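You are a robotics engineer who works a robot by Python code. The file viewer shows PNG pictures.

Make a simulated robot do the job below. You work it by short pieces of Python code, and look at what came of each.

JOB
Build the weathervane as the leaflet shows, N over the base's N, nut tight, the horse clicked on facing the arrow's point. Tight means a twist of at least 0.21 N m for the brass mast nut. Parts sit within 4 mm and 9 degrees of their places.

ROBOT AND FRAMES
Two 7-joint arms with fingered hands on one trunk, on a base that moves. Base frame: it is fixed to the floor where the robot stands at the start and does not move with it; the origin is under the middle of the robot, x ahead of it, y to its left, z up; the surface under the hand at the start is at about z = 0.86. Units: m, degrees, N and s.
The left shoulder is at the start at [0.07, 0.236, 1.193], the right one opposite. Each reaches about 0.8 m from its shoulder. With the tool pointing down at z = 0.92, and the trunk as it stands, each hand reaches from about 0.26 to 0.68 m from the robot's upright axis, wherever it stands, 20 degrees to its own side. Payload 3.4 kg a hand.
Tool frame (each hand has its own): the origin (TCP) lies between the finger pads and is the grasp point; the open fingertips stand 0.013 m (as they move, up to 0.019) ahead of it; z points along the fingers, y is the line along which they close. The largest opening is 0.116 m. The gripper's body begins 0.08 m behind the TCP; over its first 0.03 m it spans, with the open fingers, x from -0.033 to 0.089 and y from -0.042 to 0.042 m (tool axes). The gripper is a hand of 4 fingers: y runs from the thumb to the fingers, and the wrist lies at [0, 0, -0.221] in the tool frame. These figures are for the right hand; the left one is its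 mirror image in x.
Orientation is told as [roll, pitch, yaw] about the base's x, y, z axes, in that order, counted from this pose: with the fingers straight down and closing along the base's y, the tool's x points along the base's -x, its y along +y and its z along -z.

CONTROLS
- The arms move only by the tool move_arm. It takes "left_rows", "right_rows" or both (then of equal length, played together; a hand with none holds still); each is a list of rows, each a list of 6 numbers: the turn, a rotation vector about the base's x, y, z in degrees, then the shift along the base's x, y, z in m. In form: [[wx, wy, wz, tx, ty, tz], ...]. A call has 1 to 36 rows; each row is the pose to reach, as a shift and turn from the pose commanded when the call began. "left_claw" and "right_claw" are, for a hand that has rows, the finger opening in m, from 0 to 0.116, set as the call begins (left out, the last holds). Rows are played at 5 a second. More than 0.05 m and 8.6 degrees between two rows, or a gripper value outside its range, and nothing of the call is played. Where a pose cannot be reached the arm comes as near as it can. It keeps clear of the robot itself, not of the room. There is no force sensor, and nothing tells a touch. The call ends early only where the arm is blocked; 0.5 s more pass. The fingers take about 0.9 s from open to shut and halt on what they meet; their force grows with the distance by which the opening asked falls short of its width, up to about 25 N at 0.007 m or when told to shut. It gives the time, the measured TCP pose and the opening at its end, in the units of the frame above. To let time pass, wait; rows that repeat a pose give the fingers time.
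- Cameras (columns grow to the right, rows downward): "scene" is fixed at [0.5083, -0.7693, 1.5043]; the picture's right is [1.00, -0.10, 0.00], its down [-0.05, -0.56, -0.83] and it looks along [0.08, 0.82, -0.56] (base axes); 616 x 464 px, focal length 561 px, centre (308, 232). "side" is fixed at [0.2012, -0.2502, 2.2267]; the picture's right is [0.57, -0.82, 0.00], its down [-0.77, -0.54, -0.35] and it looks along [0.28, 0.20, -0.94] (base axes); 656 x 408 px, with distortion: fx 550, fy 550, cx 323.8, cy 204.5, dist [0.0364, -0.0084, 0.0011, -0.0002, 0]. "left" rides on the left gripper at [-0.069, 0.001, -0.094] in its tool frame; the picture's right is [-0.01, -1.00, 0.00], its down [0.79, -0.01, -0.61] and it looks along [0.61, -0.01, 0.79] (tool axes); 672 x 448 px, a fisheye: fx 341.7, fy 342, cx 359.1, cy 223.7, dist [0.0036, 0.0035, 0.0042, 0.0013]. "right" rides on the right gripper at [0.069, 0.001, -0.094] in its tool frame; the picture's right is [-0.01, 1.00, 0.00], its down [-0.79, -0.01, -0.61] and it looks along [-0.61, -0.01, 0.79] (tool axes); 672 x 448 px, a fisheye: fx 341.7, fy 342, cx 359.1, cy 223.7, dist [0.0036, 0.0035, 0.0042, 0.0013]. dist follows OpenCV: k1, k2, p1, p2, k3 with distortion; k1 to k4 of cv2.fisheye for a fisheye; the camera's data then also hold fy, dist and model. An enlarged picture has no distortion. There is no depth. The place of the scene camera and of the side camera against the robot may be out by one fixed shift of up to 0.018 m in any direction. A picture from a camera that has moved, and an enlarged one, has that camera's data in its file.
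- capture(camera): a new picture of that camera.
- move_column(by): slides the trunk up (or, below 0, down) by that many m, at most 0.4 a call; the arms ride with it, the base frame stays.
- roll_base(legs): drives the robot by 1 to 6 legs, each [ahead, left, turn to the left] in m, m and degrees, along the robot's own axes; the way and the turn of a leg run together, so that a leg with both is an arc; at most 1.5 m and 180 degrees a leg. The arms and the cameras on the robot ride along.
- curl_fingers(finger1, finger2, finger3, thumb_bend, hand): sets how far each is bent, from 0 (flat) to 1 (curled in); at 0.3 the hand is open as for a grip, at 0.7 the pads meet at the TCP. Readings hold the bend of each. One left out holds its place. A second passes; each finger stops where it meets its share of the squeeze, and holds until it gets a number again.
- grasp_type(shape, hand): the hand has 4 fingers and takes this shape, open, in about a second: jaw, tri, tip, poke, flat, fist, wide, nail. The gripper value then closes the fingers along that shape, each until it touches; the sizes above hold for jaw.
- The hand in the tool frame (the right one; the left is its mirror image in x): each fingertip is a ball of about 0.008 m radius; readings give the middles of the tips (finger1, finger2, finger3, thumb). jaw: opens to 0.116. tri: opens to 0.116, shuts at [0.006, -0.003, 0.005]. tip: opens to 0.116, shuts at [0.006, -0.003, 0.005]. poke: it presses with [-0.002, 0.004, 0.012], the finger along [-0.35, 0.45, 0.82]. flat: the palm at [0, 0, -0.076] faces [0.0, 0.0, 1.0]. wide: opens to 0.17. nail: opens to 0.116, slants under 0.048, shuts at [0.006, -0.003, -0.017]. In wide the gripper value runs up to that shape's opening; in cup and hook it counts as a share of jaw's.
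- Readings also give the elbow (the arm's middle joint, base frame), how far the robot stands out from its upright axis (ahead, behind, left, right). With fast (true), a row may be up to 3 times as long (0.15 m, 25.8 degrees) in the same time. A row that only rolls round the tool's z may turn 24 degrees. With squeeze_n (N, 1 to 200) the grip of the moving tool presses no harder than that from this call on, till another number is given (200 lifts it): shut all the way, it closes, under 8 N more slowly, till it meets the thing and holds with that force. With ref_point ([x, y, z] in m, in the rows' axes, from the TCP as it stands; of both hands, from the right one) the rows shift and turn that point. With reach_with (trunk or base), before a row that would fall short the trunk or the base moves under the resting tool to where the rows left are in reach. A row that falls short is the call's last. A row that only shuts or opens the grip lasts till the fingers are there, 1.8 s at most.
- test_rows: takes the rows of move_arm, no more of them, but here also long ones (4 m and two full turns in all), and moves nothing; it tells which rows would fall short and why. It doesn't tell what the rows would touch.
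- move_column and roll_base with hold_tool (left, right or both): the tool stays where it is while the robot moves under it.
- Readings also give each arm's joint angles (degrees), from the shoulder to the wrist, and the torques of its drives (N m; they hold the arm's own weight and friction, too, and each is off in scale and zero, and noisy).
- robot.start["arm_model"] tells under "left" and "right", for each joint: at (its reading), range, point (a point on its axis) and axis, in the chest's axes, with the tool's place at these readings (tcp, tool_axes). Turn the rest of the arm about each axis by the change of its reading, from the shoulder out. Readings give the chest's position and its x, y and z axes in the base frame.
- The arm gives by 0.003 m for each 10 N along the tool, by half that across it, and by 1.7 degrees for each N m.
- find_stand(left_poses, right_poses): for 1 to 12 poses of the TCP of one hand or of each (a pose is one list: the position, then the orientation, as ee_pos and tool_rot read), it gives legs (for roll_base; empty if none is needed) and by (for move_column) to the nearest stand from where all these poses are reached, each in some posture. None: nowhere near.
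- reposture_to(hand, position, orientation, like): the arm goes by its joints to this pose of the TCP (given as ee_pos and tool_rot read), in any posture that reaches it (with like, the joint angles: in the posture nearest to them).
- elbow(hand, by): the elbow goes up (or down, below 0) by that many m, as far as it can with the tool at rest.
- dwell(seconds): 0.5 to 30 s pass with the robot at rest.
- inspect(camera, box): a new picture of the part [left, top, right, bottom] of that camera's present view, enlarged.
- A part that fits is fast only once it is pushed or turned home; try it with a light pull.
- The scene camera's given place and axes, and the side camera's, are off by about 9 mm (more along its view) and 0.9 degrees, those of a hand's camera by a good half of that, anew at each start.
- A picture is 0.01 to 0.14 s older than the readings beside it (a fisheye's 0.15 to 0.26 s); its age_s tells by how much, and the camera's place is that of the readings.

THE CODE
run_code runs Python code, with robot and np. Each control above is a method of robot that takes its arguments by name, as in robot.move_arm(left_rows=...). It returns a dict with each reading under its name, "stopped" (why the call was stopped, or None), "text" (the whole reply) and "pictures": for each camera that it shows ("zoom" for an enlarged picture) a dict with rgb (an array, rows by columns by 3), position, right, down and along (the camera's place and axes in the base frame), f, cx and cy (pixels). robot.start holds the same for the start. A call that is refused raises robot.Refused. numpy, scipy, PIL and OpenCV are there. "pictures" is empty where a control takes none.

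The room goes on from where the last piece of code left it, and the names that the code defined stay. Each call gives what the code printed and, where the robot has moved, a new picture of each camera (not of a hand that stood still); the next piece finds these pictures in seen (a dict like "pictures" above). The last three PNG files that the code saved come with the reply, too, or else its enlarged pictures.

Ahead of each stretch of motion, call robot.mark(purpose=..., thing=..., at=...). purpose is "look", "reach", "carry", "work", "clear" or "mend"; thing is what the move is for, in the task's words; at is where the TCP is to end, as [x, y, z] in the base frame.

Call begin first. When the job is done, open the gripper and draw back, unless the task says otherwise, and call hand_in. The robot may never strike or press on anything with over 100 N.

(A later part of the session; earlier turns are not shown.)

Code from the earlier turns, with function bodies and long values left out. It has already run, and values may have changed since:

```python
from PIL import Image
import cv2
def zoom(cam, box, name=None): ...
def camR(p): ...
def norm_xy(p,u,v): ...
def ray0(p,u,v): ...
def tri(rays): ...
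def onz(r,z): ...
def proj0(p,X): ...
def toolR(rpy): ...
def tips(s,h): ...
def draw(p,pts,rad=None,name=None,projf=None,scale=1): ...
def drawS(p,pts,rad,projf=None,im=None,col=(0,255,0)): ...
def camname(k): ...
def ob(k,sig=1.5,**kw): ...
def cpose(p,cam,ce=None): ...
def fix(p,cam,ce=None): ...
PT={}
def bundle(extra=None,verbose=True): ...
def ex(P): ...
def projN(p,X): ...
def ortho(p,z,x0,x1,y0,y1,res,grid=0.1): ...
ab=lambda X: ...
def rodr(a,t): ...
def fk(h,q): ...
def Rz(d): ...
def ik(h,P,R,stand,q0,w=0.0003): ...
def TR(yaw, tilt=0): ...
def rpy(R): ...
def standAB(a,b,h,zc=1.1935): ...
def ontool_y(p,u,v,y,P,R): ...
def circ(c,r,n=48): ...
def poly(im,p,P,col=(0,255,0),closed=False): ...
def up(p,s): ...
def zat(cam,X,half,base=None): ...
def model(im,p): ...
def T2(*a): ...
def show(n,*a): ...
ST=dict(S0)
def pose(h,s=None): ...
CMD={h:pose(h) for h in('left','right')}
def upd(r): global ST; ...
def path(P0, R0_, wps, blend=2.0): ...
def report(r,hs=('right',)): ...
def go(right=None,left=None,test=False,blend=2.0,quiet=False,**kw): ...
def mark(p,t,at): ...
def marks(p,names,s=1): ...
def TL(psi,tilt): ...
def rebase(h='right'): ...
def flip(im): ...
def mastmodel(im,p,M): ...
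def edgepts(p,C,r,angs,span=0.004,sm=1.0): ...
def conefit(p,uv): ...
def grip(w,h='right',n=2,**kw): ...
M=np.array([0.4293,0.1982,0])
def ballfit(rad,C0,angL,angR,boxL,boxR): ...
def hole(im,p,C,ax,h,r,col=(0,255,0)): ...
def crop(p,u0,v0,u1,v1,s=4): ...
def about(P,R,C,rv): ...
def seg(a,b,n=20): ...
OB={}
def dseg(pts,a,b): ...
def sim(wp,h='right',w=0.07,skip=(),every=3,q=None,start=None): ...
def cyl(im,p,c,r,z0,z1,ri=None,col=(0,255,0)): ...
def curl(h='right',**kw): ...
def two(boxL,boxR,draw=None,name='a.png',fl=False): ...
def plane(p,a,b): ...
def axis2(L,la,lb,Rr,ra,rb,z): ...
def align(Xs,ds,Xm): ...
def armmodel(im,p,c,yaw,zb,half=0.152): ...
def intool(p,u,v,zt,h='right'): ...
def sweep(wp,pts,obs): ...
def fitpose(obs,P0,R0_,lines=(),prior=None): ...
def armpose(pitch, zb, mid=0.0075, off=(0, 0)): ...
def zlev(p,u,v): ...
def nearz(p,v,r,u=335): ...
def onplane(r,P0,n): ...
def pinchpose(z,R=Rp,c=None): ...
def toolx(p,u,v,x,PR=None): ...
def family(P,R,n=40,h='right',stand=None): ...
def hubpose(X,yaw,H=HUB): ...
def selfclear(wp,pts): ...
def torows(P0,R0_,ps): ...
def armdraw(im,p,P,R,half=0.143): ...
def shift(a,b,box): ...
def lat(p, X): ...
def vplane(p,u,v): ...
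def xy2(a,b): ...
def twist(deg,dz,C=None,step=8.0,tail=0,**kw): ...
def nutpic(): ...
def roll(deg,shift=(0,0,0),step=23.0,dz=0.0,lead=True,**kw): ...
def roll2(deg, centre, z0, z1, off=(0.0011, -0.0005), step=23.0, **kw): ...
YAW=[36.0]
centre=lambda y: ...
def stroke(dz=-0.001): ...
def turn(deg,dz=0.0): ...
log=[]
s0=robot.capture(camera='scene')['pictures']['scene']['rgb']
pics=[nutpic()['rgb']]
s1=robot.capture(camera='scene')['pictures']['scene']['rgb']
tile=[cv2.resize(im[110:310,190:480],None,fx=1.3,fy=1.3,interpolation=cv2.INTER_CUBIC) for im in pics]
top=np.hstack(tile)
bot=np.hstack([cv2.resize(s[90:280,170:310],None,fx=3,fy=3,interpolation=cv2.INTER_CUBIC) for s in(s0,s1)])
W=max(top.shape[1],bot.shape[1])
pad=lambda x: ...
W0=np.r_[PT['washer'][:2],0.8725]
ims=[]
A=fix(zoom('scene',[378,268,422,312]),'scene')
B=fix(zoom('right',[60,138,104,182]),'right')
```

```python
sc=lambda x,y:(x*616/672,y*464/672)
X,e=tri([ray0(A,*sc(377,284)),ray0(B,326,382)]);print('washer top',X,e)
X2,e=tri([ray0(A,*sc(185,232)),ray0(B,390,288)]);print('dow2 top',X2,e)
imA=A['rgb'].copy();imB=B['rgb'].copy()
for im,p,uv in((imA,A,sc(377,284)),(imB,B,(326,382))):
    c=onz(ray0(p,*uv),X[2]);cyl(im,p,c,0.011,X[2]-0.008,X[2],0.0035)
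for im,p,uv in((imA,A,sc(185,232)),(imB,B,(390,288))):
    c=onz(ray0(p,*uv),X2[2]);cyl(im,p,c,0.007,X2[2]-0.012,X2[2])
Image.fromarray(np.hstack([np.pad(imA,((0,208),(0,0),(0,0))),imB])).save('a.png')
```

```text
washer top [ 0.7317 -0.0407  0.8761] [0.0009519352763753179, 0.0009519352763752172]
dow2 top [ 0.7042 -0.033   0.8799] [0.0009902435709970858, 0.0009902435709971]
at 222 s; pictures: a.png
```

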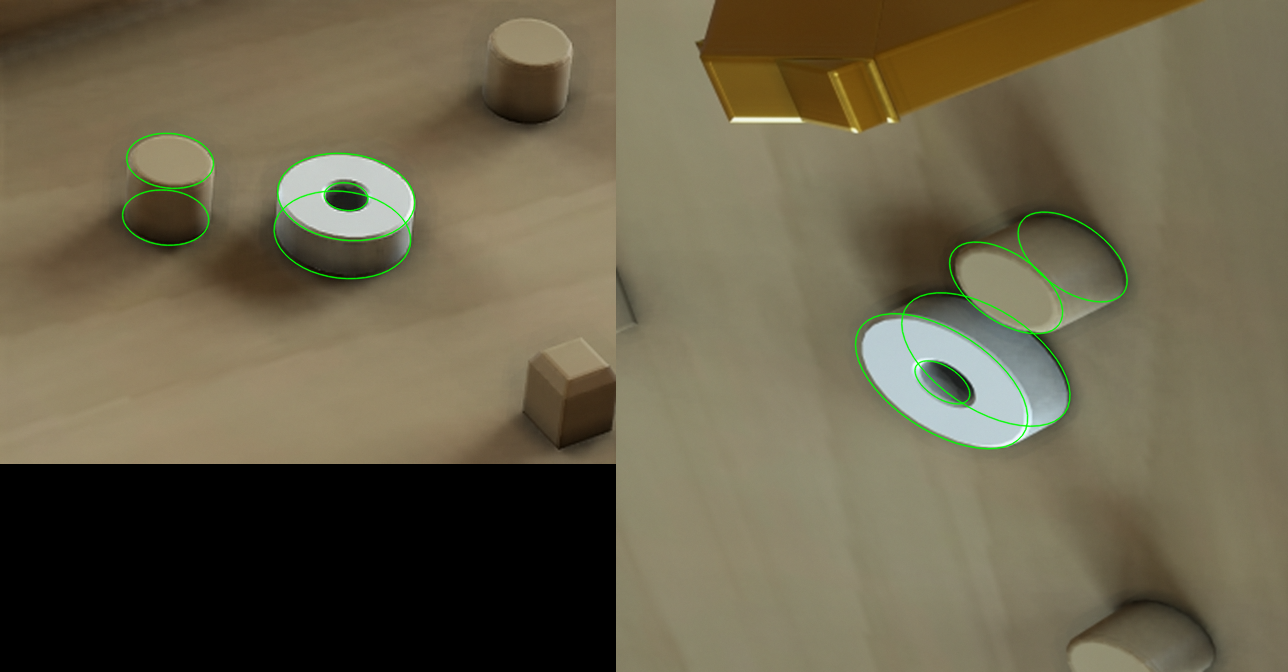

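```python
Wc=np.array([0.7332,-0.0368,0.8735])
P,R=CMD['right']
Rw=TR(160)
wpW=[(np.r_[P[:2],1.185],R,0.03),(np.r_[0.52,0.12,1.19],TR(75),0.045,8.0),(np.r_[0.66,0.0,1.08],TR(125),0.045,8.0),(pinchpose(0.965,Rw,Wc),Rw,0.04,8.0),(pinchpose(0.925,Rw,Wc),Rw,0.025)]
print({k:(v.min(0).round(3),v.max(0).round(3)) for k,v in OB.items()})
q=sim(wpW,w=0.03,every=2)
go(right=wpW,test=True)
```

```text
{'horse': (array([ 0.497, -0.23 ,  0.965]), array([ 0.539, -0.085,  1.003])), 'mast': (array([0.429, 0.198, 0.95 ]), array([0.429, 0.198, 1.16 ])), 'leaf': (array([0.526, 0.075, 0.866]), array([0.827, 0.522, 1.126])), 'arrow': (array([ 0.558, -0.283,  0.909]), array([ 0.93 , -0.152,  0.936])), 'lefthand': (array([0.235, 0.18 , 1.138]), array([0.305, 0.315, 1.159])), 'nsM': (array([0.361, 0.063, 1.05 ]), array([0.498, 0.334, 1.1  ])), 'ewM': (array([0.302, 0.134, 1.065]), array([0.557, 0.263, 1.115]))}
0 [0.43  0.2   1.125] [ 124.   16. -119.   65.  -53.   89.  160.] 0.0 elb [ 0.51 -0.09  1.33]
2 [0.432 0.199 1.171] [ 126.   14. -118.   58.  -51.   95.  156.] 0.0 elb [ 0.49 -0.1   1.35]
4 [0.46  0.173 1.187] [ 129.   21. -117.   64.  -53.   97.  145.] 0.0 elb [ 0.52 -0.12  1.35]
6 [0.498 0.14  1.189] [ 131.   31. -116.   73.  -56.   98.  129.] 0.0 elb [ 0.55 -0.15  1.35]
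8 [0.537 0.105 1.176] [ 132.   41. -116.   82.  -60.   99.  113.] 0.0 elb [ 0.59 -0.19  1.34]
10 [0.58  0.069 1.143] [ 132.   53. -117.   90.  -66.   98.   96.] 0.0 elb [ 0.62 -0.23  1.31]
12 [0.623 0.032 1.109] [ 131.   64. -118.   96.  -72.   98.   76.] 0.0 elb [ 0.64 -0.27  1.28]
14 [0.662 0.    1.073] [ 130.   73. -120.   98.  -78.   97.   55.] 0.0 elb [ 0.64 -0.3   1.25]
16 [ 0.687 -0.015  1.026] [ 126.   77. -123.   98.  -82.   92.   35.] 0.0 elb [ 0.65 -0.32  1.23]
18 [ 0.71  -0.027  0.978] [ 121.   80. -125.   96.  -85.   86.   17.] 0.0 elb [ 0.65 -0.32  1.22]
20 [ 0.715 -0.03   0.936] [ 117.   80. -127.   95.  -86.   79.   12.] 0.0 elb [ 0.65 -0.32  1.21]
21 [ 0.715 -0.03   0.93 ] [ 116.   79. -128.   95.  -86.   78.   12.] 0.0 elb [ 0.65 -0.32  1.21]
{'horse': (np.float64(0.13), 'f-0.0191', 17), 'mast': (np.float64(0.017), 'f0.0191', 3), 'leaf': (np.float64(0.061), 'f-0.019-1', 21), 'arrow': (np.float64(0.133), 'f0.0191', 21), 'lefthand': (np.float64(0.097), 'f0.0191', 0), 'nsM': (np.float64(0.058), 'f0.0191', 9), 'ewM': (np.float64(0.046), 'f-0.019-1', 0)}
22 rows: every row is in reach
right fingertips at the last pose, as now bent (base frame): [[0.731, -0.042, 0.928], [0.695, -0.03, 0.927], [0.696, -0.025, 0.931], [0.733, -0.038, 0.931]]
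at 222 s; pictures: scene, side
```

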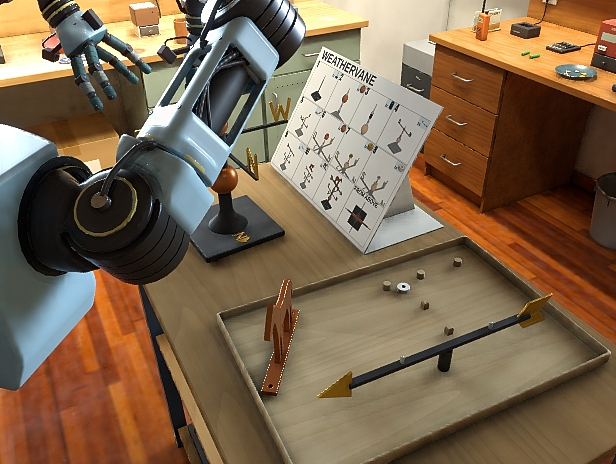

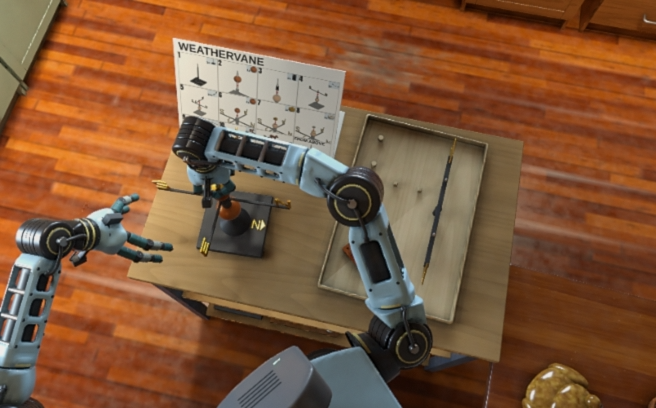

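```python
mark('clear','brass mast nut',wpW[0][0])
grip(0.032,n=1)
mark('reach','white washer',pinchpose(0.875,Rw,Wc))
r=go(right=wpW)
r=upd(robot.grasp_type(shape='nail',hand='right'));print(r['right_fingertips'],r['right_bend'],r['right_grip_width'])
r=go(right=[(pinchpose(0.908,Rw,Wc),Rw,0.008)],right_claw=0.032)
print(r['right_fingertips'],r['right_bend'],r['right_grip_width']);print(tips(ST,'right'))
a=nutpic()
```

```text
grip 0.0323 None [[0.0185, 0.0236, 0.0048], [-0.019, 0.0233, 0.005], [-0.0186, -0.0257, 0.0049], [0.0195, -0.0241, 0.0055]] [0.59, 0.59, 0.59, 0.58]
t 230.2 stopped: None chest [0.133, -0.2699, 1.1966]
right [0.7153, -0.0304, 0.9312] [0.0, -0.1, 159.7] grip 0.0323 | err mm [-0.  -0.1  1.2] q [115.4, 79.8, -126.1, 95.8, -86.7, 78.4, 13.1] tq [8.29, -4.6, 6.26, -0.31, -0.08, 0.05, 0.02]
[[0.0193, 0.0644, 0.0055], [-0.0186, 0.0656, 0.0051], [-0.0188, -0.0646, 0.0053], [0.0193, -0.0653, 0.0052]] [0.31, 0.31, 0.3, 0.3] 0.1162
t 232.8 stopped: None chest [0.133, -0.2699, 1.1966]
right [0.715, -0.032, 0.9139] [0.0, -0.1, 159.7] grip 0.0313 | err mm [-0.3 -1.7  0.9] q [113.1, 79.4, -126.8, 95.3, -87.0, 75.6, 13.0] tq [7.84, -3.48, 6.02, -0.53, -0.04, 0.01, -0.02]
[[0.0195, 0.0229, -0.0164], [-0.0184, 0.0243, -0.0175], [-0.0184, -0.0242, -0.0171], [0.0188, -0.0249, -0.0185]] [0.63, 0.63, 0.63, 0.48] 0.0313
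[[ 0.7254 -0.0603  0.9303]
 [ 0.6893 -0.0484  0.9314]
 [ 0.7062 -0.0029  0.931 ]
 [ 0.7413 -0.0152  0.9324]]
at 233 s; pictures: scene, right, side, 395_zoom.png
```

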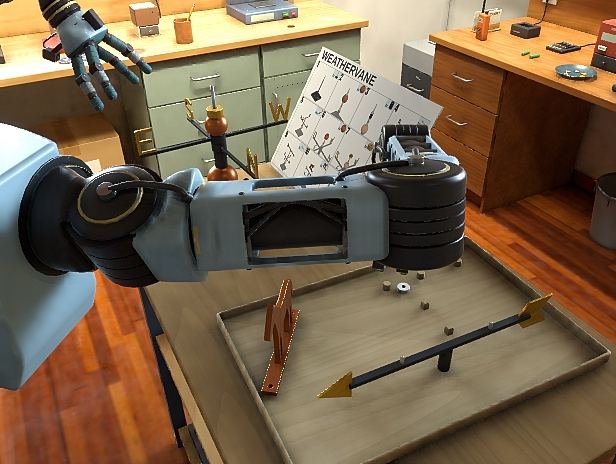

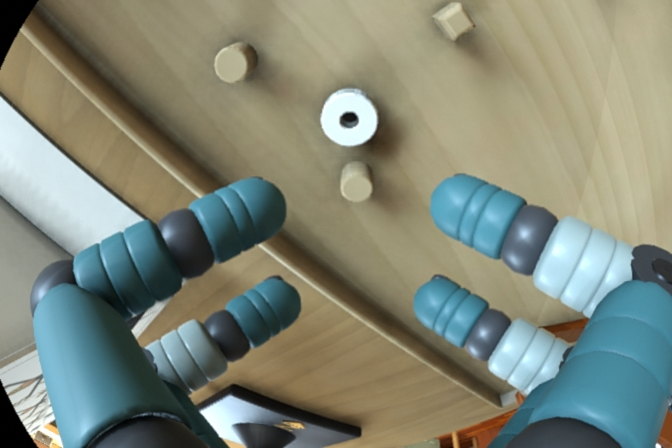

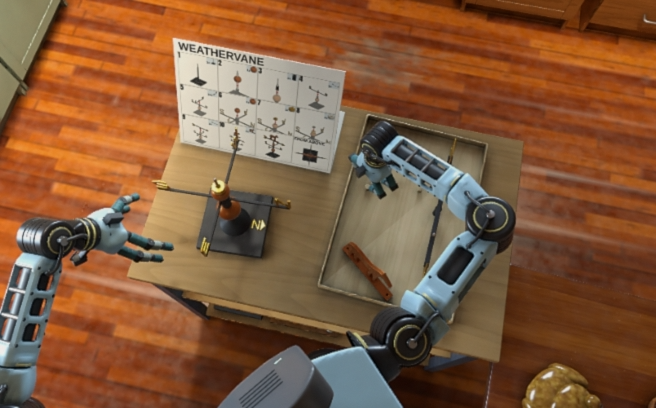

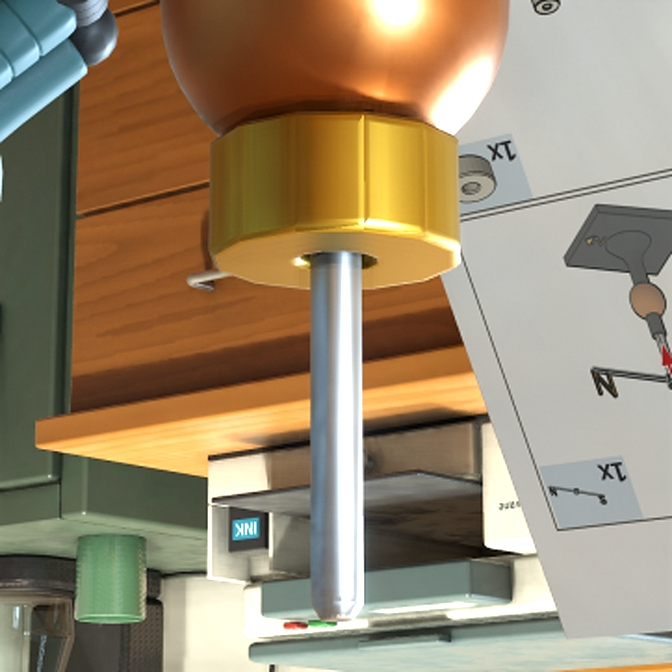

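```python
B=fix(zoom('right',[275,70,425,220]),'right')
im=B['rgb'].copy();g=im.astype(int).min(2)
m=(g>185).astype(np.uint8);n,lab,st,cen=cv2.connectedComponentsWithStats(m);k=1+np.argmax(st[1:,4]);mm=(lab==k).astype(np.uint8)
cs,_=cv2.findContours(mm,cv2.RETR_CCOMP,cv2.CHAIN_APPROX_NONE);cs=sorted(cs,key=len)[::-1]
def fitcirc(p,c,z):
    X=np.array([onz(ray0(p,u,v),z) for u,v in c[:,0,:]]);Aq=np.c_[2*X[:,:2],np.ones(len(X))];s=np.linalg.lstsq(Aq,(X[:,:2]**2).sum(1),rcond=None)[0];return s[:2],np.sqrt(s[2]+s[:2]@s[:2])
for c in cs[:2]: print(fitcirc(B,c,0.8735))
c,rr=fitcirc(B,cs[0],0.8735);P,R=pose('right');print('tool',R.T@(np.r_[c,0.8735]-P))
cyl(im,B,c,0.011,0.8655,0.8735,0.0035);Image.fromarray(im).save('a.png')
X,e=tri([ray0(A,*sc(377,284)),ray0(B,*projN(B,np.r_[c,0.8735])[0])]);print(X,e)
```

```text
(array([ 0.7371, -0.0363]), np.float64(0.010603989799262551))
(array([ 0.7369, -0.0364]), np.float64(0.003817863040119043))
tool [ 0.0223 -0.0036  0.0404]
[ 0.7352 -0.0352  0.8712] [0.0012576461540988219, 0.001257646154098908]
at 233 s; pictures: a.png
```

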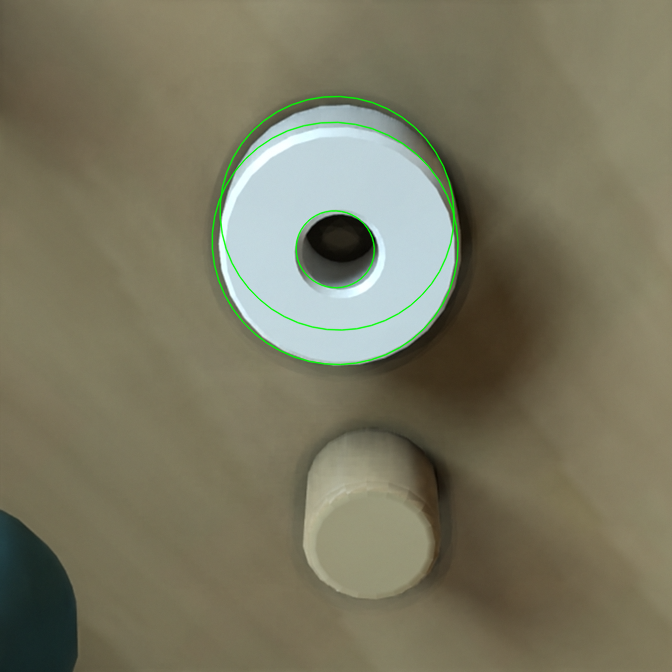

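```python
p=fix(seen['right'],'right');P,R=pose('right')
rim=[R.T@(onz(ray0(p,u,v),0.881)-P) for u,v in((100,105),(170,175),(290,268),(420,360))];print(np.round(rim,3))
Wm=P+R@[0.0218,-0.0035,0.041]
Rw=TR(164);dP=CMD['right'][0]-P
def nailpose(c,z,R): return np.r_[c[:2],z]-R@[0.019,0,0]
tgt=nailpose(Wm,0.8635,Rw)+np.r_[dP[:2]*0.5,0]
r=go(right=[(tgt+[0,0,0.02],Rw,0.015),(tgt,Rw,0.01)])
B=fix(zoom('right',[270,110,450,290]),'right');im=B['rgb'].copy()
P,R=pose('right');c=P+R@[0.019,0,0];cyl(im,B,c,0.011,0.864,0.872,0.0035);Image.fromarray(im).save('a.png');print(tips(ST,'right'))
```

```text
[[ 0.041 -0.107  0.033]
 [ 0.005 -0.08   0.033]
 [-0.048 -0.034  0.033]
 [-0.138  0.041  0.033]]
t 234.5 stopped: None chest [0.1317, -0.2703, 1.1965]
right [0.7172, -0.0297, 0.8644] [0.3, -0.3, 163.9] grip 0.0322 | err mm [-1.3  0.5  0.9] q [102.5, 76.7, -123.8, 91.3, -87.2, 68.4, 7.9] tq [7.79, -1.91, 5.68, -0.66, -0.07, -0.06, 0.0]
[[ 0.7286 -0.0571  0.8811]
 [ 0.6929 -0.0479  0.8821]
 [ 0.7063 -0.0013  0.8815]
 [ 0.742  -0.0114  0.8821]]
at 235 s; pictures: scene, right, side, a.png
```

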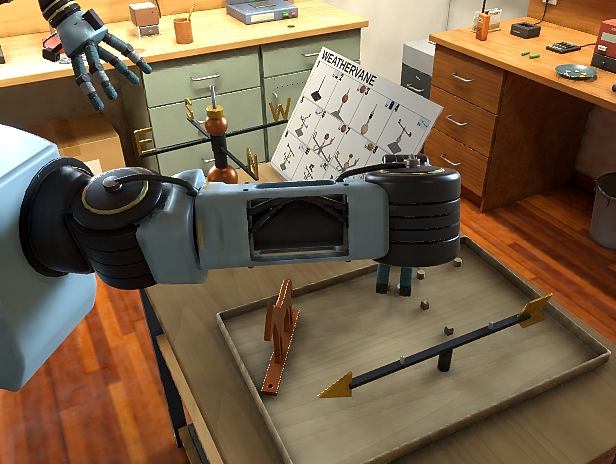

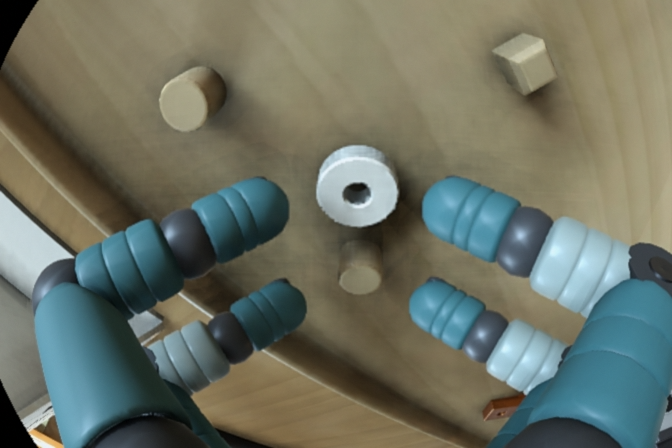

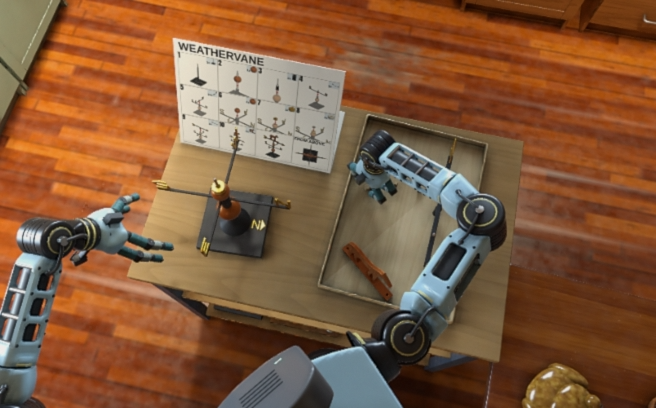

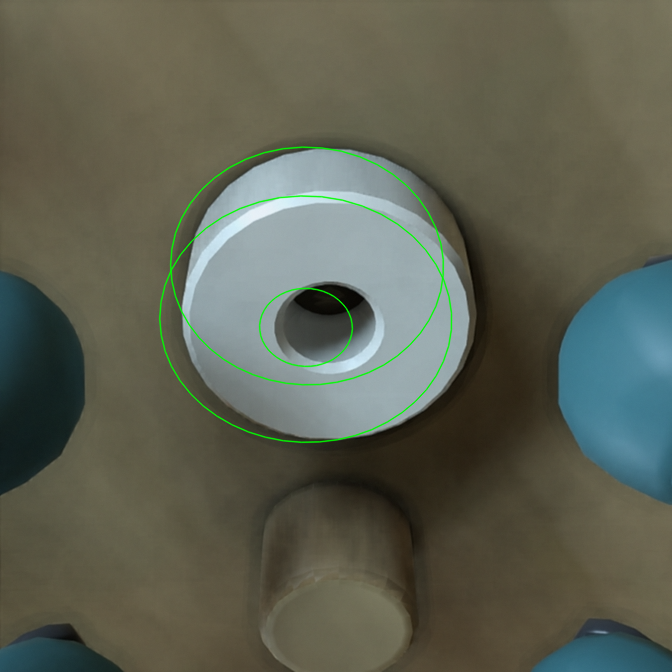

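```python
P,R=pose('right');p=fix(seen['right'],'right')
def onx(p,u,v,x):
    o,d=ray0(p,u,v);o=R.T@(o-P);d=R.T@d;return o+d*(x-o[0])/d[0]
for n,uv in dict(tip=(256,210),dip=(186,243),pip=(62,288),tipT=(456,209),dipT=(527,241),pipT=(660,272)).items(): print(n,onx(p,*uv,0.019).round(4))
for n,uv in dict(tip=(279,305),dip=(232,338)).items(): print('far',n,onx(p,*uv,-0.019).round(4))
print(projN(B,[P+R@[0.019,s*0.016,-0.0172] for s in(-1,1)]))
C=fix(zoom('right',[20,180,320,448]),'right');im=C['rgb'].copy()
for x in(-0.019,0.019):
    poly(im,C,[P+R@[x,y,z] for y,z in((-0.024,-0.017),(-0.040,-0.027),(-0.066,-0.046))])
Image.fromarray(im).save('a.png')
print([ (R.T@(onz(ray0(p,u,v),0.881)-P)).round(3) for u,v in((5,108),(100,215),(300,375),(400,420))])
```

```text
tip [ 0.019  -0.0246 -0.0141]
dip [ 0.019  -0.0396 -0.0275]
pip [ 0.019  -0.0704 -0.0454]
tipT [ 0.019   0.0269 -0.0141]
dipT [ 0.019   0.0421 -0.0273]
pipT [ 0.019   0.0791 -0.0411]
far tip [-0.019  -0.0246 -0.0144]
far dip [-0.019  -0.0377 -0.0286]
[[ 71.5885 402.7412]
 [533.6667 400.5476]]
[array([ 0.06 , -0.1  , -0.017]), array([ 0.02 , -0.076, -0.017]), array([-0.065, -0.024, -0.016]), array([-0.124,  0.024, -0.016])]
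at 235 s; pictures: a.png
```

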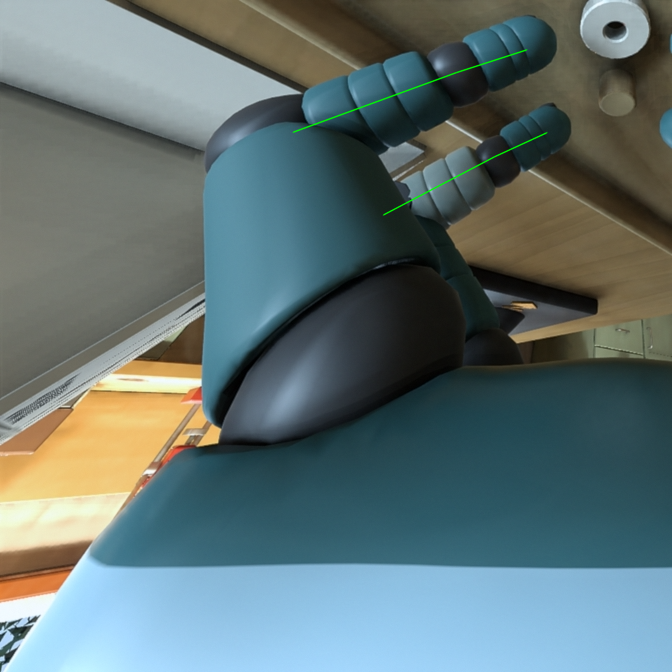

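```python
Pc,Rc=CMD['right'];C0=Pc+Rc@[0.0186,0.0005,0]
Rw=TR(172);tgt=nailpose(C0,0.8564,Rw)
r=go(right=[(tgt,Rw,0.004,4.0)],right_claw=0.028,blend=1.5)
B0=fix(zoom('right',[270,110,450,290]),'right')
r=grip(0.013,squeeze_n=5)
B=fix(zoom('right',[270,110,450,290]),'right');Image.fromarray(np.hstack([B0['rgb'],B['rgb']])).save('a.png');print(r['right_ee_pos'],tips(ST,'right'))
```

```text
t 235.8 stopped: None chest [0.1317, -0.2703, 1.1965]
right [0.7171, -0.0338, 0.8573] [0.0, -0.2, 172.0] grip 0.0277 | err mm [-0.3 -0.7  0.9] q [101.4, 77.3, -123.7, 92.0, -88.0, 67.3, 0.2] tq [7.65, -2.38, 5.87, -0.81, 0.01, -0.06, -0.03]
grip 0.018 None [[0.019, 0.0172, -0.0173], [-0.0185, 0.0151, -0.0193], [-0.0188, -0.0162, -0.0179], [0.019, -0.0174, -0.0184]] [0.7, 0.71, 0.71, 0.48]
[0.7181, -0.0334, 0.8572] [[ 0.7346 -0.053   0.8745]
 [ 0.6978 -0.0458  0.8766]
 [ 0.7018 -0.0147  0.8751]
 [ 0.7394 -0.0188  0.8755]]
at 237 s; pictures: scene, right, side, a.png
```

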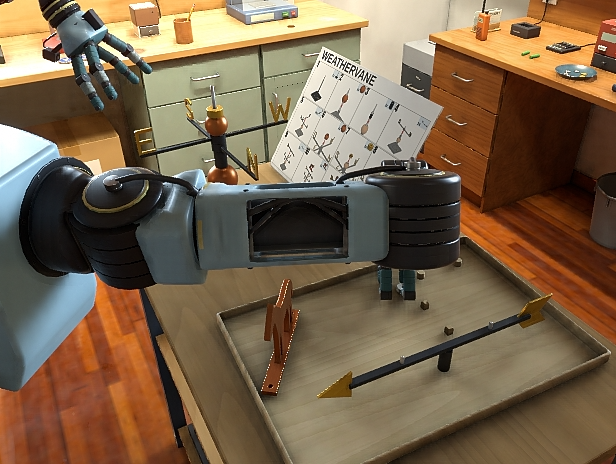

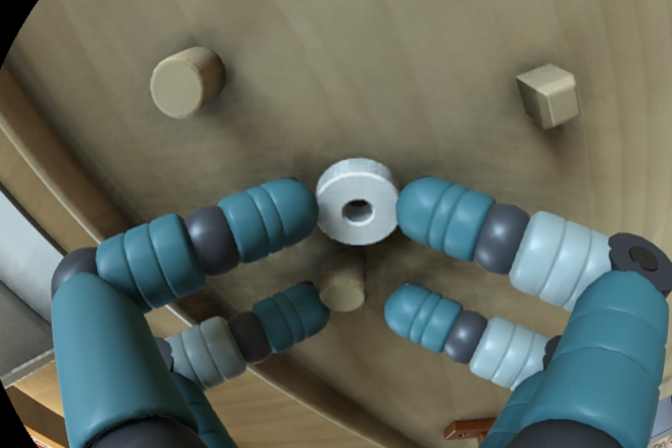

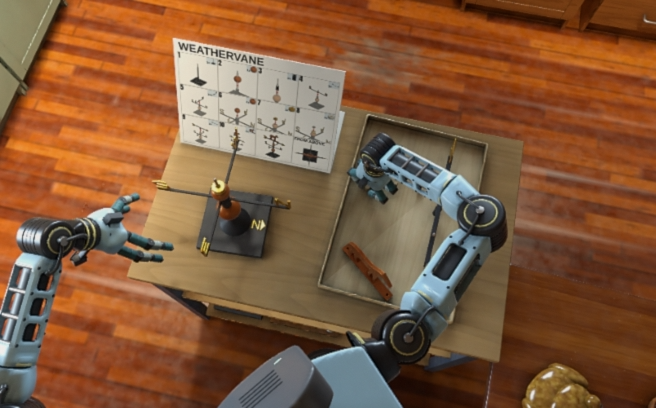

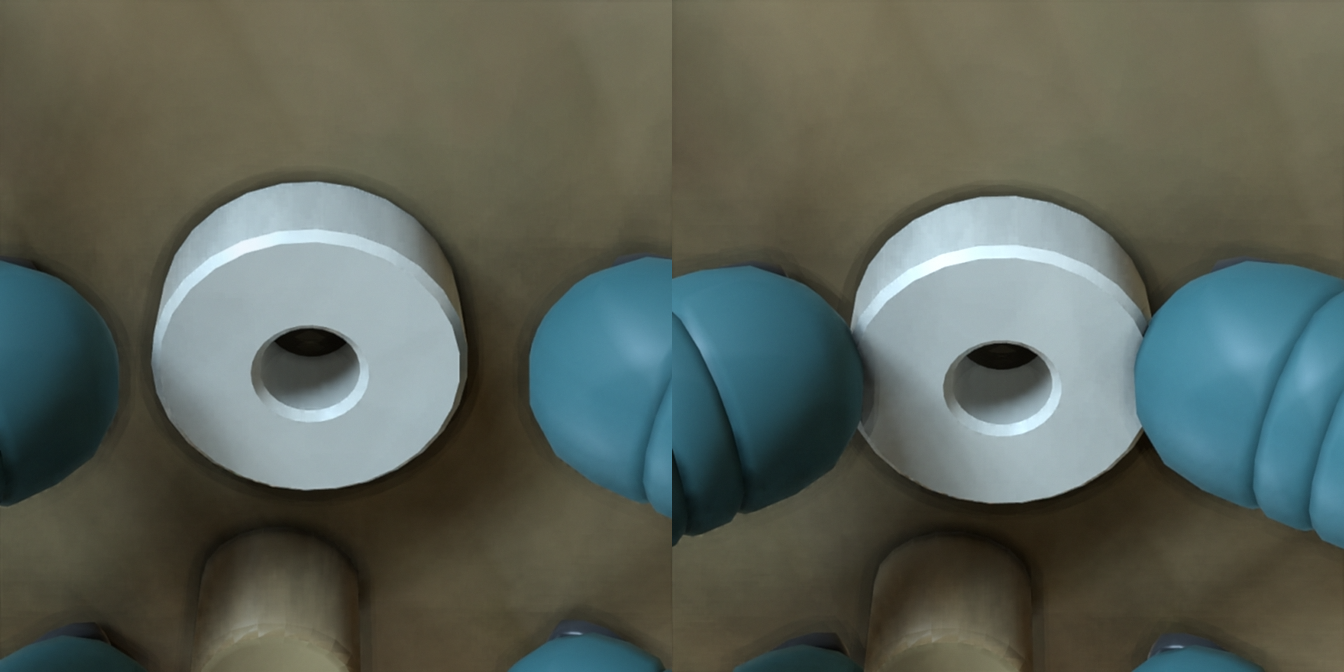

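```python
mark('carry','white washer',np.r_[M[:2],1.107])
Pc,Rc=CMD['right']
r=go(right=[(Pc+[0,0,0.025],Rc,0.008)],blend=1.5)
B1=fix(zoom('right',[270,110,450,290]),'right');print(r['right_fingertips'],tips(ST,'right'))
S1=fix(zoom('scene',[370,260,430,305]),'scene')
Image.fromarray(np.hstack([B1['rgb'],np.pad(S1['rgb'],((0,672-S1['rgb'].shape[0]),(0,0),(0,0)))])).save('a.png')
```

```text
t 238.2 stopped: None chest [0.1317, -0.2704, 1.1965]
right [0.7161, -0.0329, 0.8817] [0.0, -0.2, 172.1] grip 0.0161 | err mm [-1.3  0.2  0.3] q [103.9, 79.2, -121.7, 94.0, -88.5, 71.6, 0.5] tq [8.38, -1.76, 6.1, -0.48, -0.01, 0.08, -0.05]
[[0.0188, 0.0172, -0.0174], [-0.0194, 0.0131, -0.0194], [-0.0191, -0.0135, -0.0184], [0.0198, -0.0163, -0.0193]] [[ 0.7324 -0.0525  0.899 ]
 [ 0.6952 -0.0432  0.9012]
 [ 0.6991 -0.0169  0.9002]
 [ 0.738  -0.0195  0.9009]]
at 238 s; pictures: scene, right, side, a.png
```

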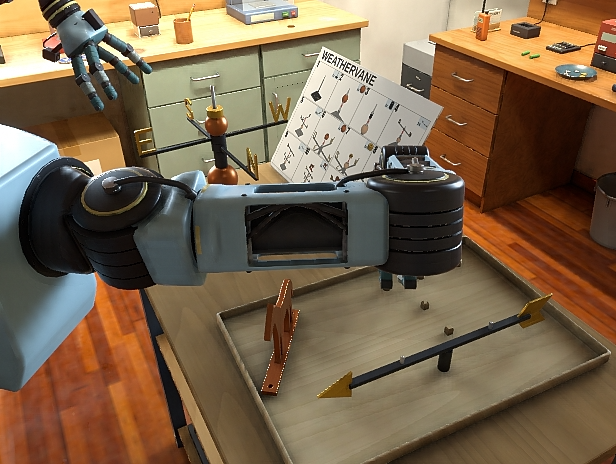

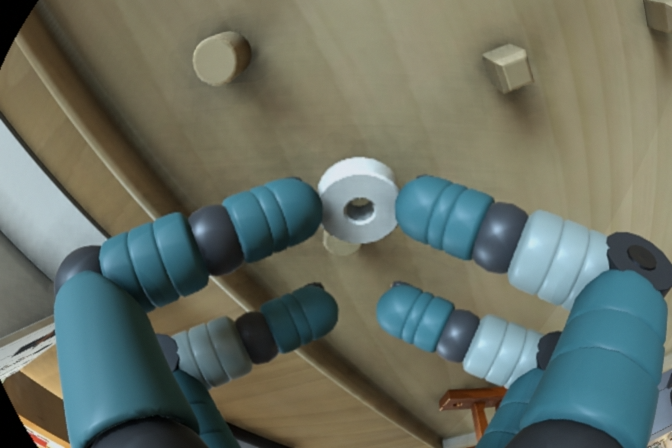

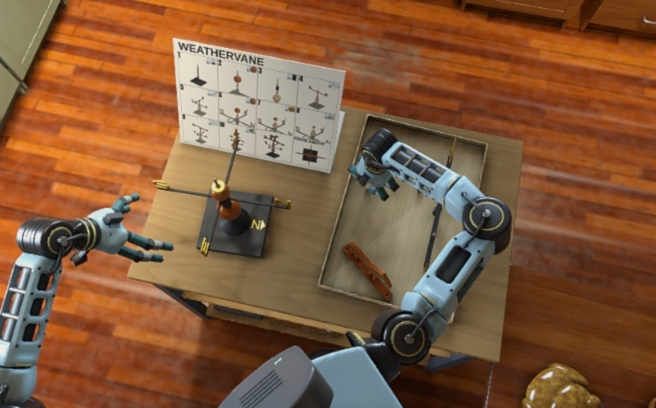

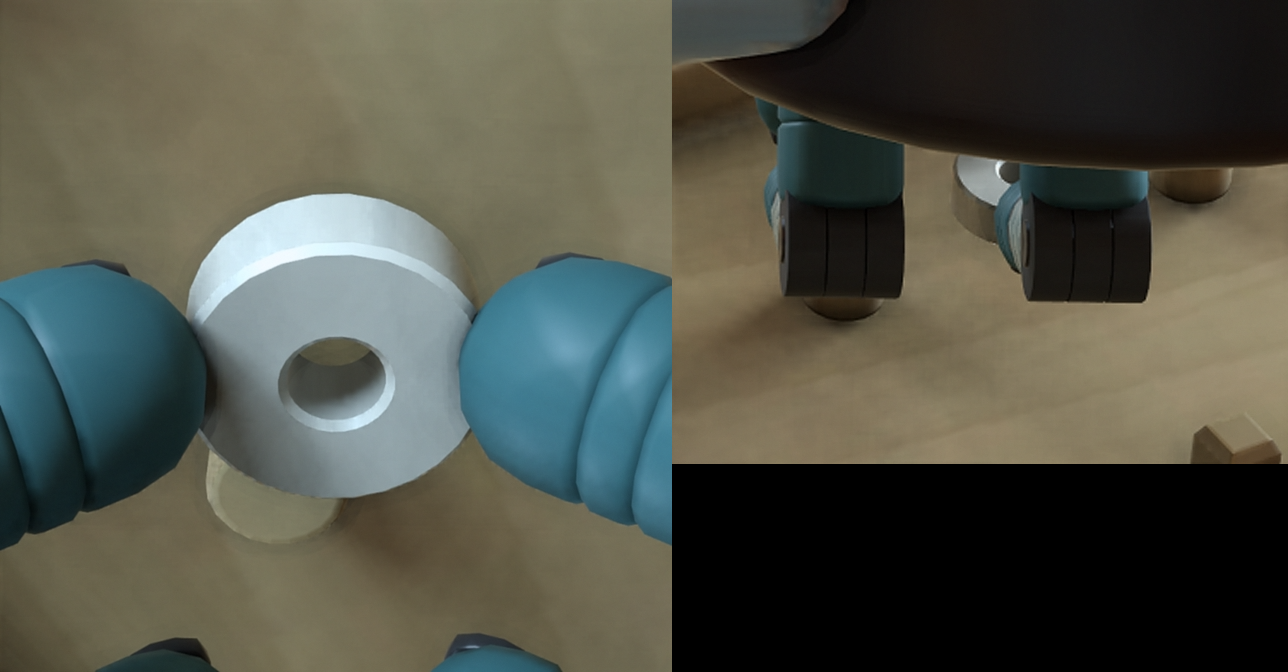

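```python
r=upd(robot.dwell(seconds=1.5));print(r['right_fingertips'],r['right_grip_width'])
B2=fix(zoom('right',[270,110,450,290]),'right')
Image.fromarray(np.hstack([B1['rgb'],B2['rgb']])).save('a.png')
def shift(a,b,box):
    x0,y0,x1,y1=box;ga=cv2.cvtColor(a,cv2.COLOR_RGB2GRAY).astype(np.float32);gb=cv2.cvtColor(b,cv2.COLOR_RGB2GRAY).astype(np.float32)
    m=cv2.matchTemplate(gb,ga[y0:y1,x0:x1],cv2.TM_CCOEFF_NORMED);_,mx,_,l=cv2.minMaxLoc(m);return l[0]-x0,l[1]-y0,round(mx,3)
print(shift(B1['rgb'],B2['rgb'],(265,325,405,445)),shift(B1['rgb'],B2['rgb'],(250,180,420,270)),shift(B1['rgb'],B2['rgb'],(60,250,170,320)),shift(B1['rgb'],B2['rgb'],(490,240,620,320)))
```

```text
[[0.0193, 0.016, -0.0163], [-0.0187, 0.0114, -0.0189], [-0.0197, -0.012, -0.0188], [0.0187, -0.0161, -0.0171]] 0.0143
(-5, -3, 0.987) (-4, -2, 0.98) (3, -3, 0.986) (-12, 1, 0.985)
at 240 s; pictures: scene, side, a.png
```

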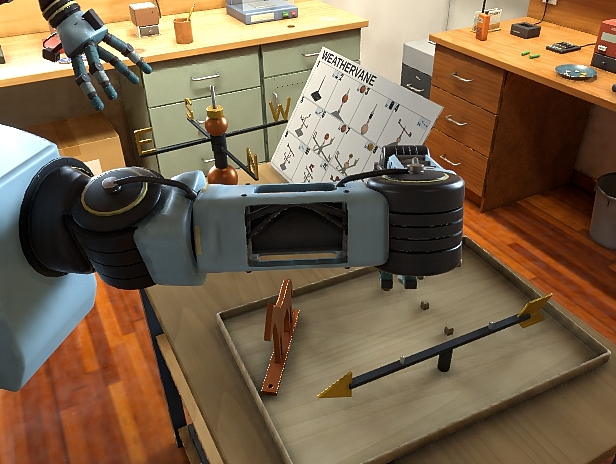

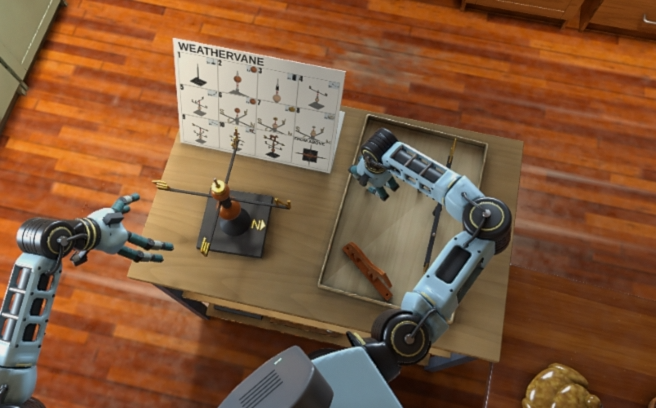

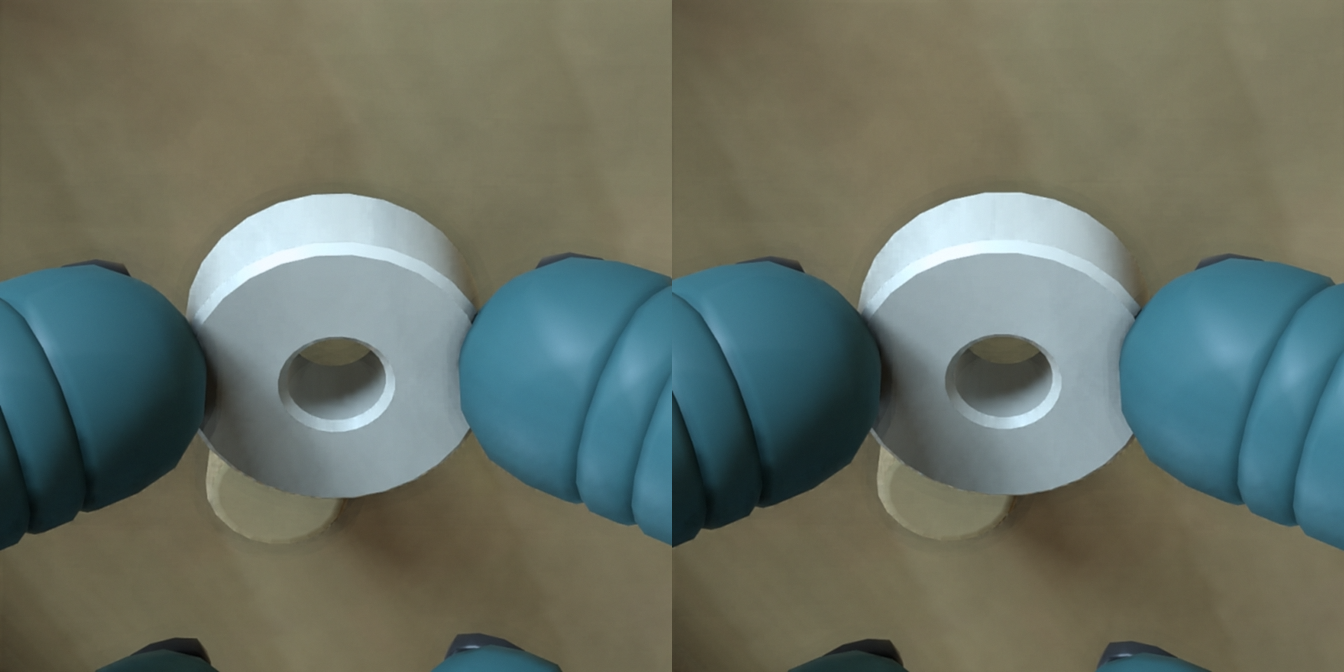

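```python
r=upd(robot.dwell(seconds=1.5));print(r['right_fingertips'],r['right_grip_width'],r['right_bend'])
B3=fix(zoom('right',[270,110,450,290]),'right')
Image.fromarray(np.hstack([B2['rgb'],B3['rgb']])).save('a.png')
print(shift(B2['rgb'],B3['rgb'],(265,325,405,445)),shift(B2['rgb'],B3['rgb'],(250,180,420,270)),shift(B2['rgb'],B3['rgb'],(60,250,170,320)),shift(B2['rgb'],B3['rgb'],(490,240,620,320)))
```

```text
[[0.0193, 0.016, -0.0163], [-0.0187, 0.0114, -0.0189], [-0.0197, -0.012, -0.0188], [0.0187, -0.0161, -0.0171]] 0.0143 [0.7, 0.73, 0.73, 0.48]
(0, 0, 0.999) (0, 0, 1.0) (0, 0, 0.997) (0, 0, 0.994)
at 241 s; pictures: scene, side, a.png
```

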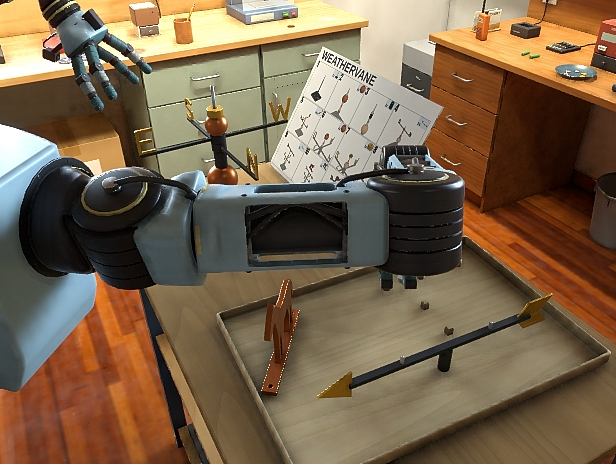

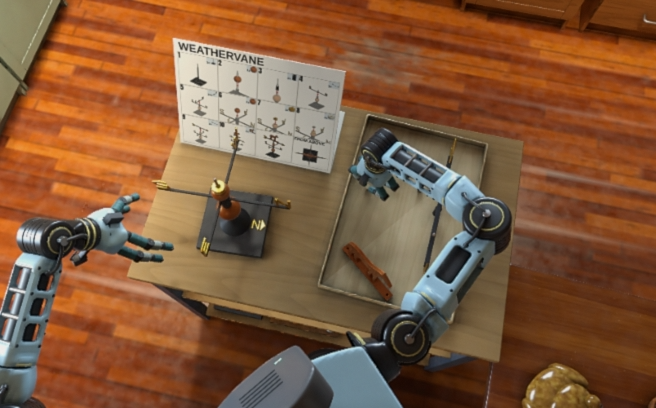

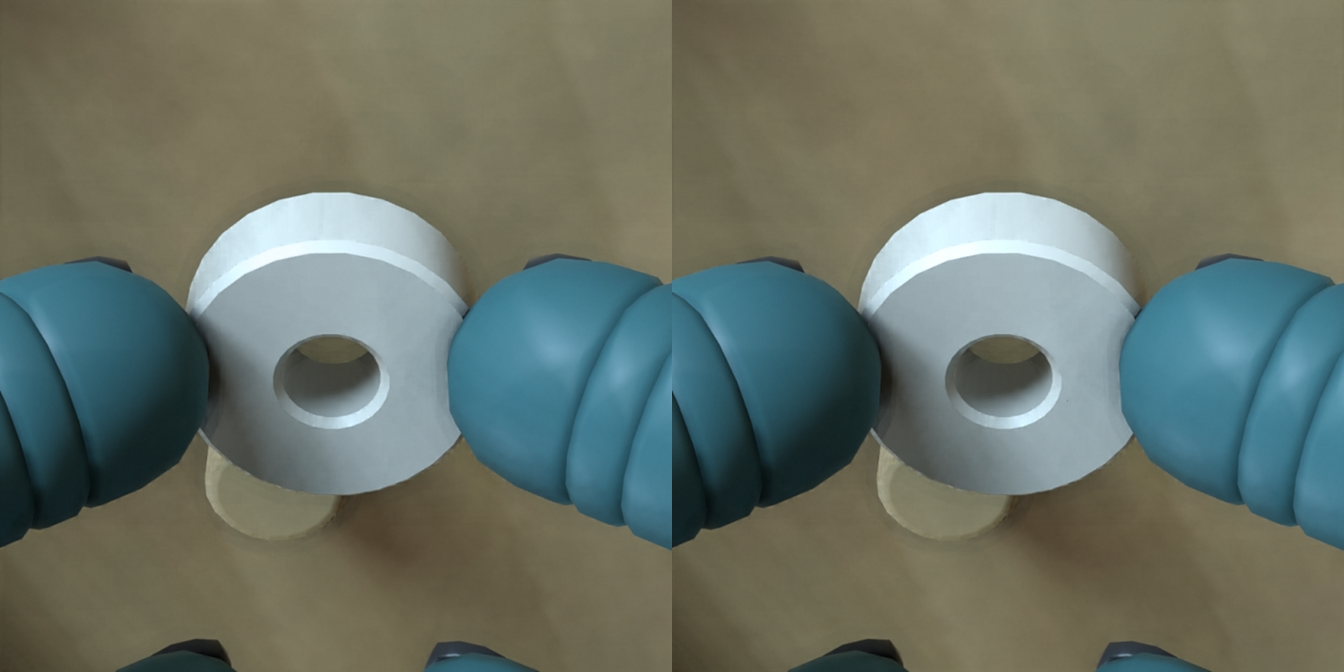

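```python
Pc,Rc=CMD['right'];Rh=TR(252)
hov=np.r_[M[:2],1.166]-Rh@[0.0185,0.0005,0]
wp=[(Pc+[0,0,0.05],Rc,0.03),(np.r_[0.66,0.01,1.08],TR(205),0.04,7),(np.r_[0.53,0.10,1.185],TR(238),0.04,7),(hov+[0.01,-0.01,0.018],Rh,0.035,6),(hov,Rh,0.012)]
q=sim(wp,w=0.016,every=3)
r=go(right=wp)
L,Rr=two([315,270,405,360],[270,110,450,290]);print(r['right_fingertips'])
```

```text
0 [ 0.717 -0.033  0.889] [ 104.   79. -121.   93.  -88.   72.   -0.] 0.0 elb [ 0.65 -0.32  1.2 ]
3 [ 0.702 -0.022  0.971] [ 112.   80. -116.   97.  -87.   86.   -6.] 0.0 elb [ 0.65 -0.32  1.21]
6 [0.666 0.005 1.062] [ 120.   73. -110.   97.  -81.   97.  -20.] 0.0 elb [ 0.65 -0.3   1.24]
9 [0.595 0.055 1.132] [ 122.   59. -105.   93.  -73.  102.  -29.] 0.0 elb [ 0.63 -0.24  1.28]
12 [0.515 0.111 1.184] [ 122.   41. -100.   81.  -67.  105.  -40.] 0.0 elb [ 0.59 -0.17  1.31]
15 [0.439 0.167 1.182] [119.  24. -98.  69. -66. 103. -46.] 0.0 elb [ 0.54 -0.11  1.32]
18 [0.423 0.181 1.166] [117.  21. -98.  67. -67. 102. -46.] 0.0 elb [ 0.53 -0.1   1.32]
{'horse': (np.float64(0.136), 'box', 0), 'mast': (np.float64(0.006), 'f0.019-1', 16), 'leaf': (np.float64(0.054), 'f-0.019-1', 0), 'arrow': (np.float64(0.116), 'f0.0191', 0), 'lefthand': (np.float64(0.1), 'f-0.019-1', 18), 'nsM': (np.float64(0.059), 'f-0.019-1', 10), 'ewM': (np.float64(0.077), 'f-0.019-1', 18)}
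t 246.3 stopped: None chest [0.1301, -0.269, 1.1959]
right [0.423, 0.1796, 1.1662] [-0.2, -0.1, -108.1] grip 0.0131 | err mm [-0.1 -1.2  0.2] q [117.4, 21.5, -97.2, 68.4, -67.2, 101.8, -45.6] tq [12.72, 0.66, 5.02, -1.81, -0.05, -0.04, -0.02]
[[0.0183, 0.0142, -0.0165], [-0.0189, 0.0146, -0.0175], [-0.0193, -0.0146, -0.0171], [0.0197, -0.0151, -0.0176]]
at 246 s; pictures: scene, right, side, a.png
```

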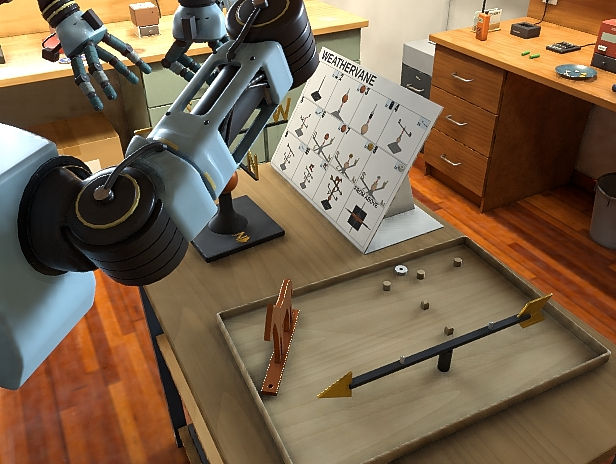

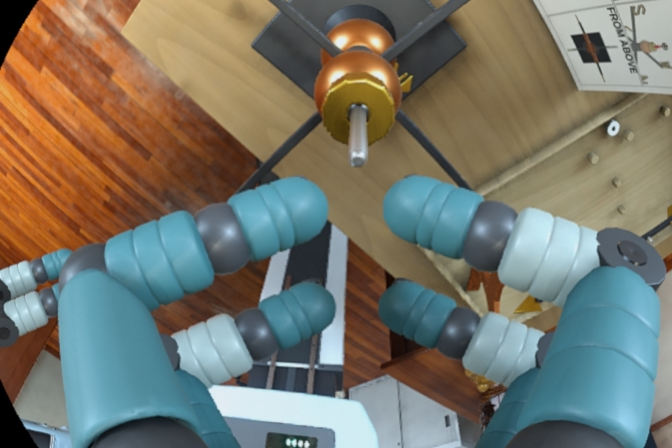

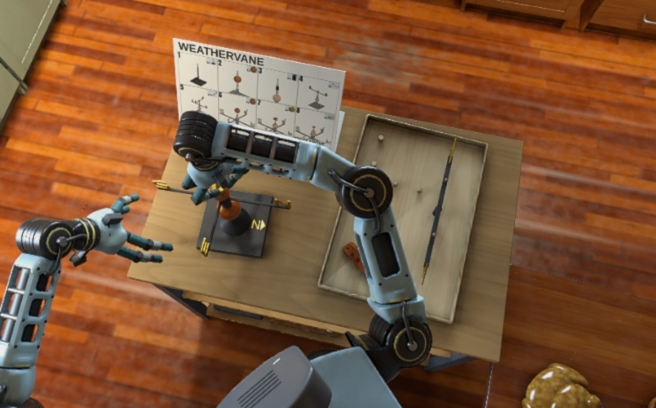

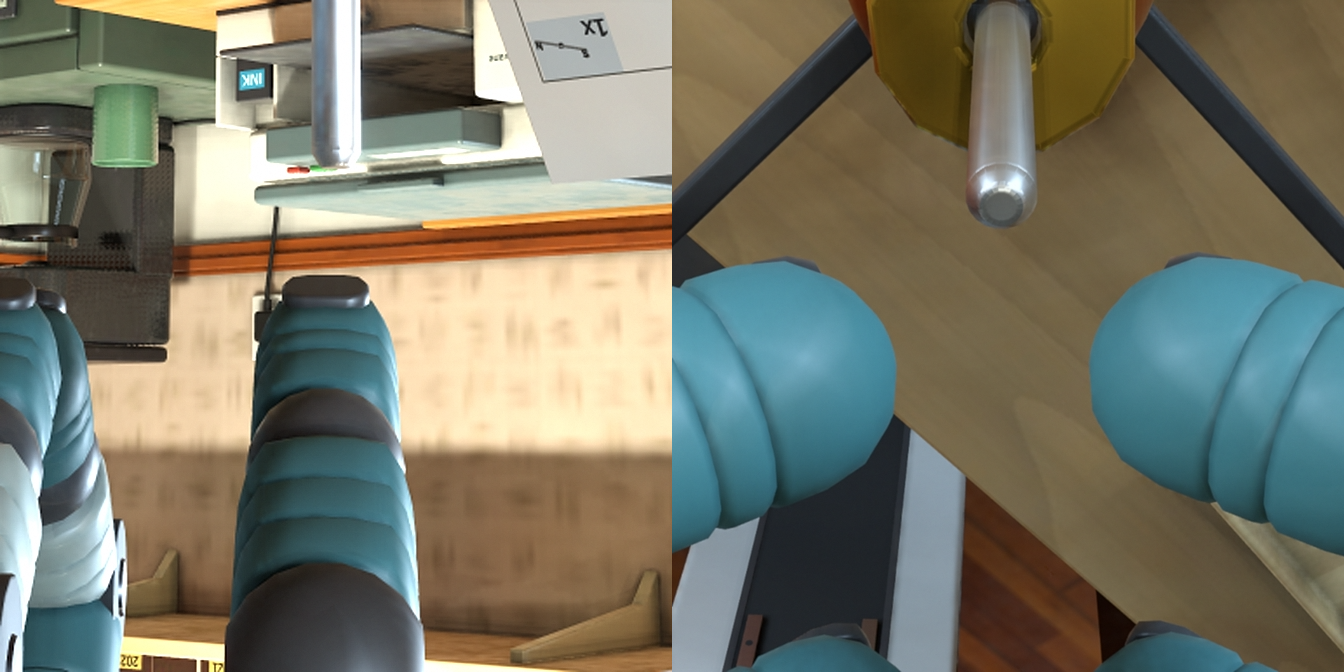

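```python
A=fix(zoom('scene',[371,250,431,295]),'scene');B=fix(zoom('right',[583,100,647,164]),'right')
Image.fromarray(np.hstack([np.pad(A['rgb'],((0,672-A['rgb'].shape[0]),(0,0),(0,0))),B['rgb']])).save('a.png');print(A['rgb'].shape)
```

```text
(464, 616, 3)
at 246 s; pictures: a.png
```

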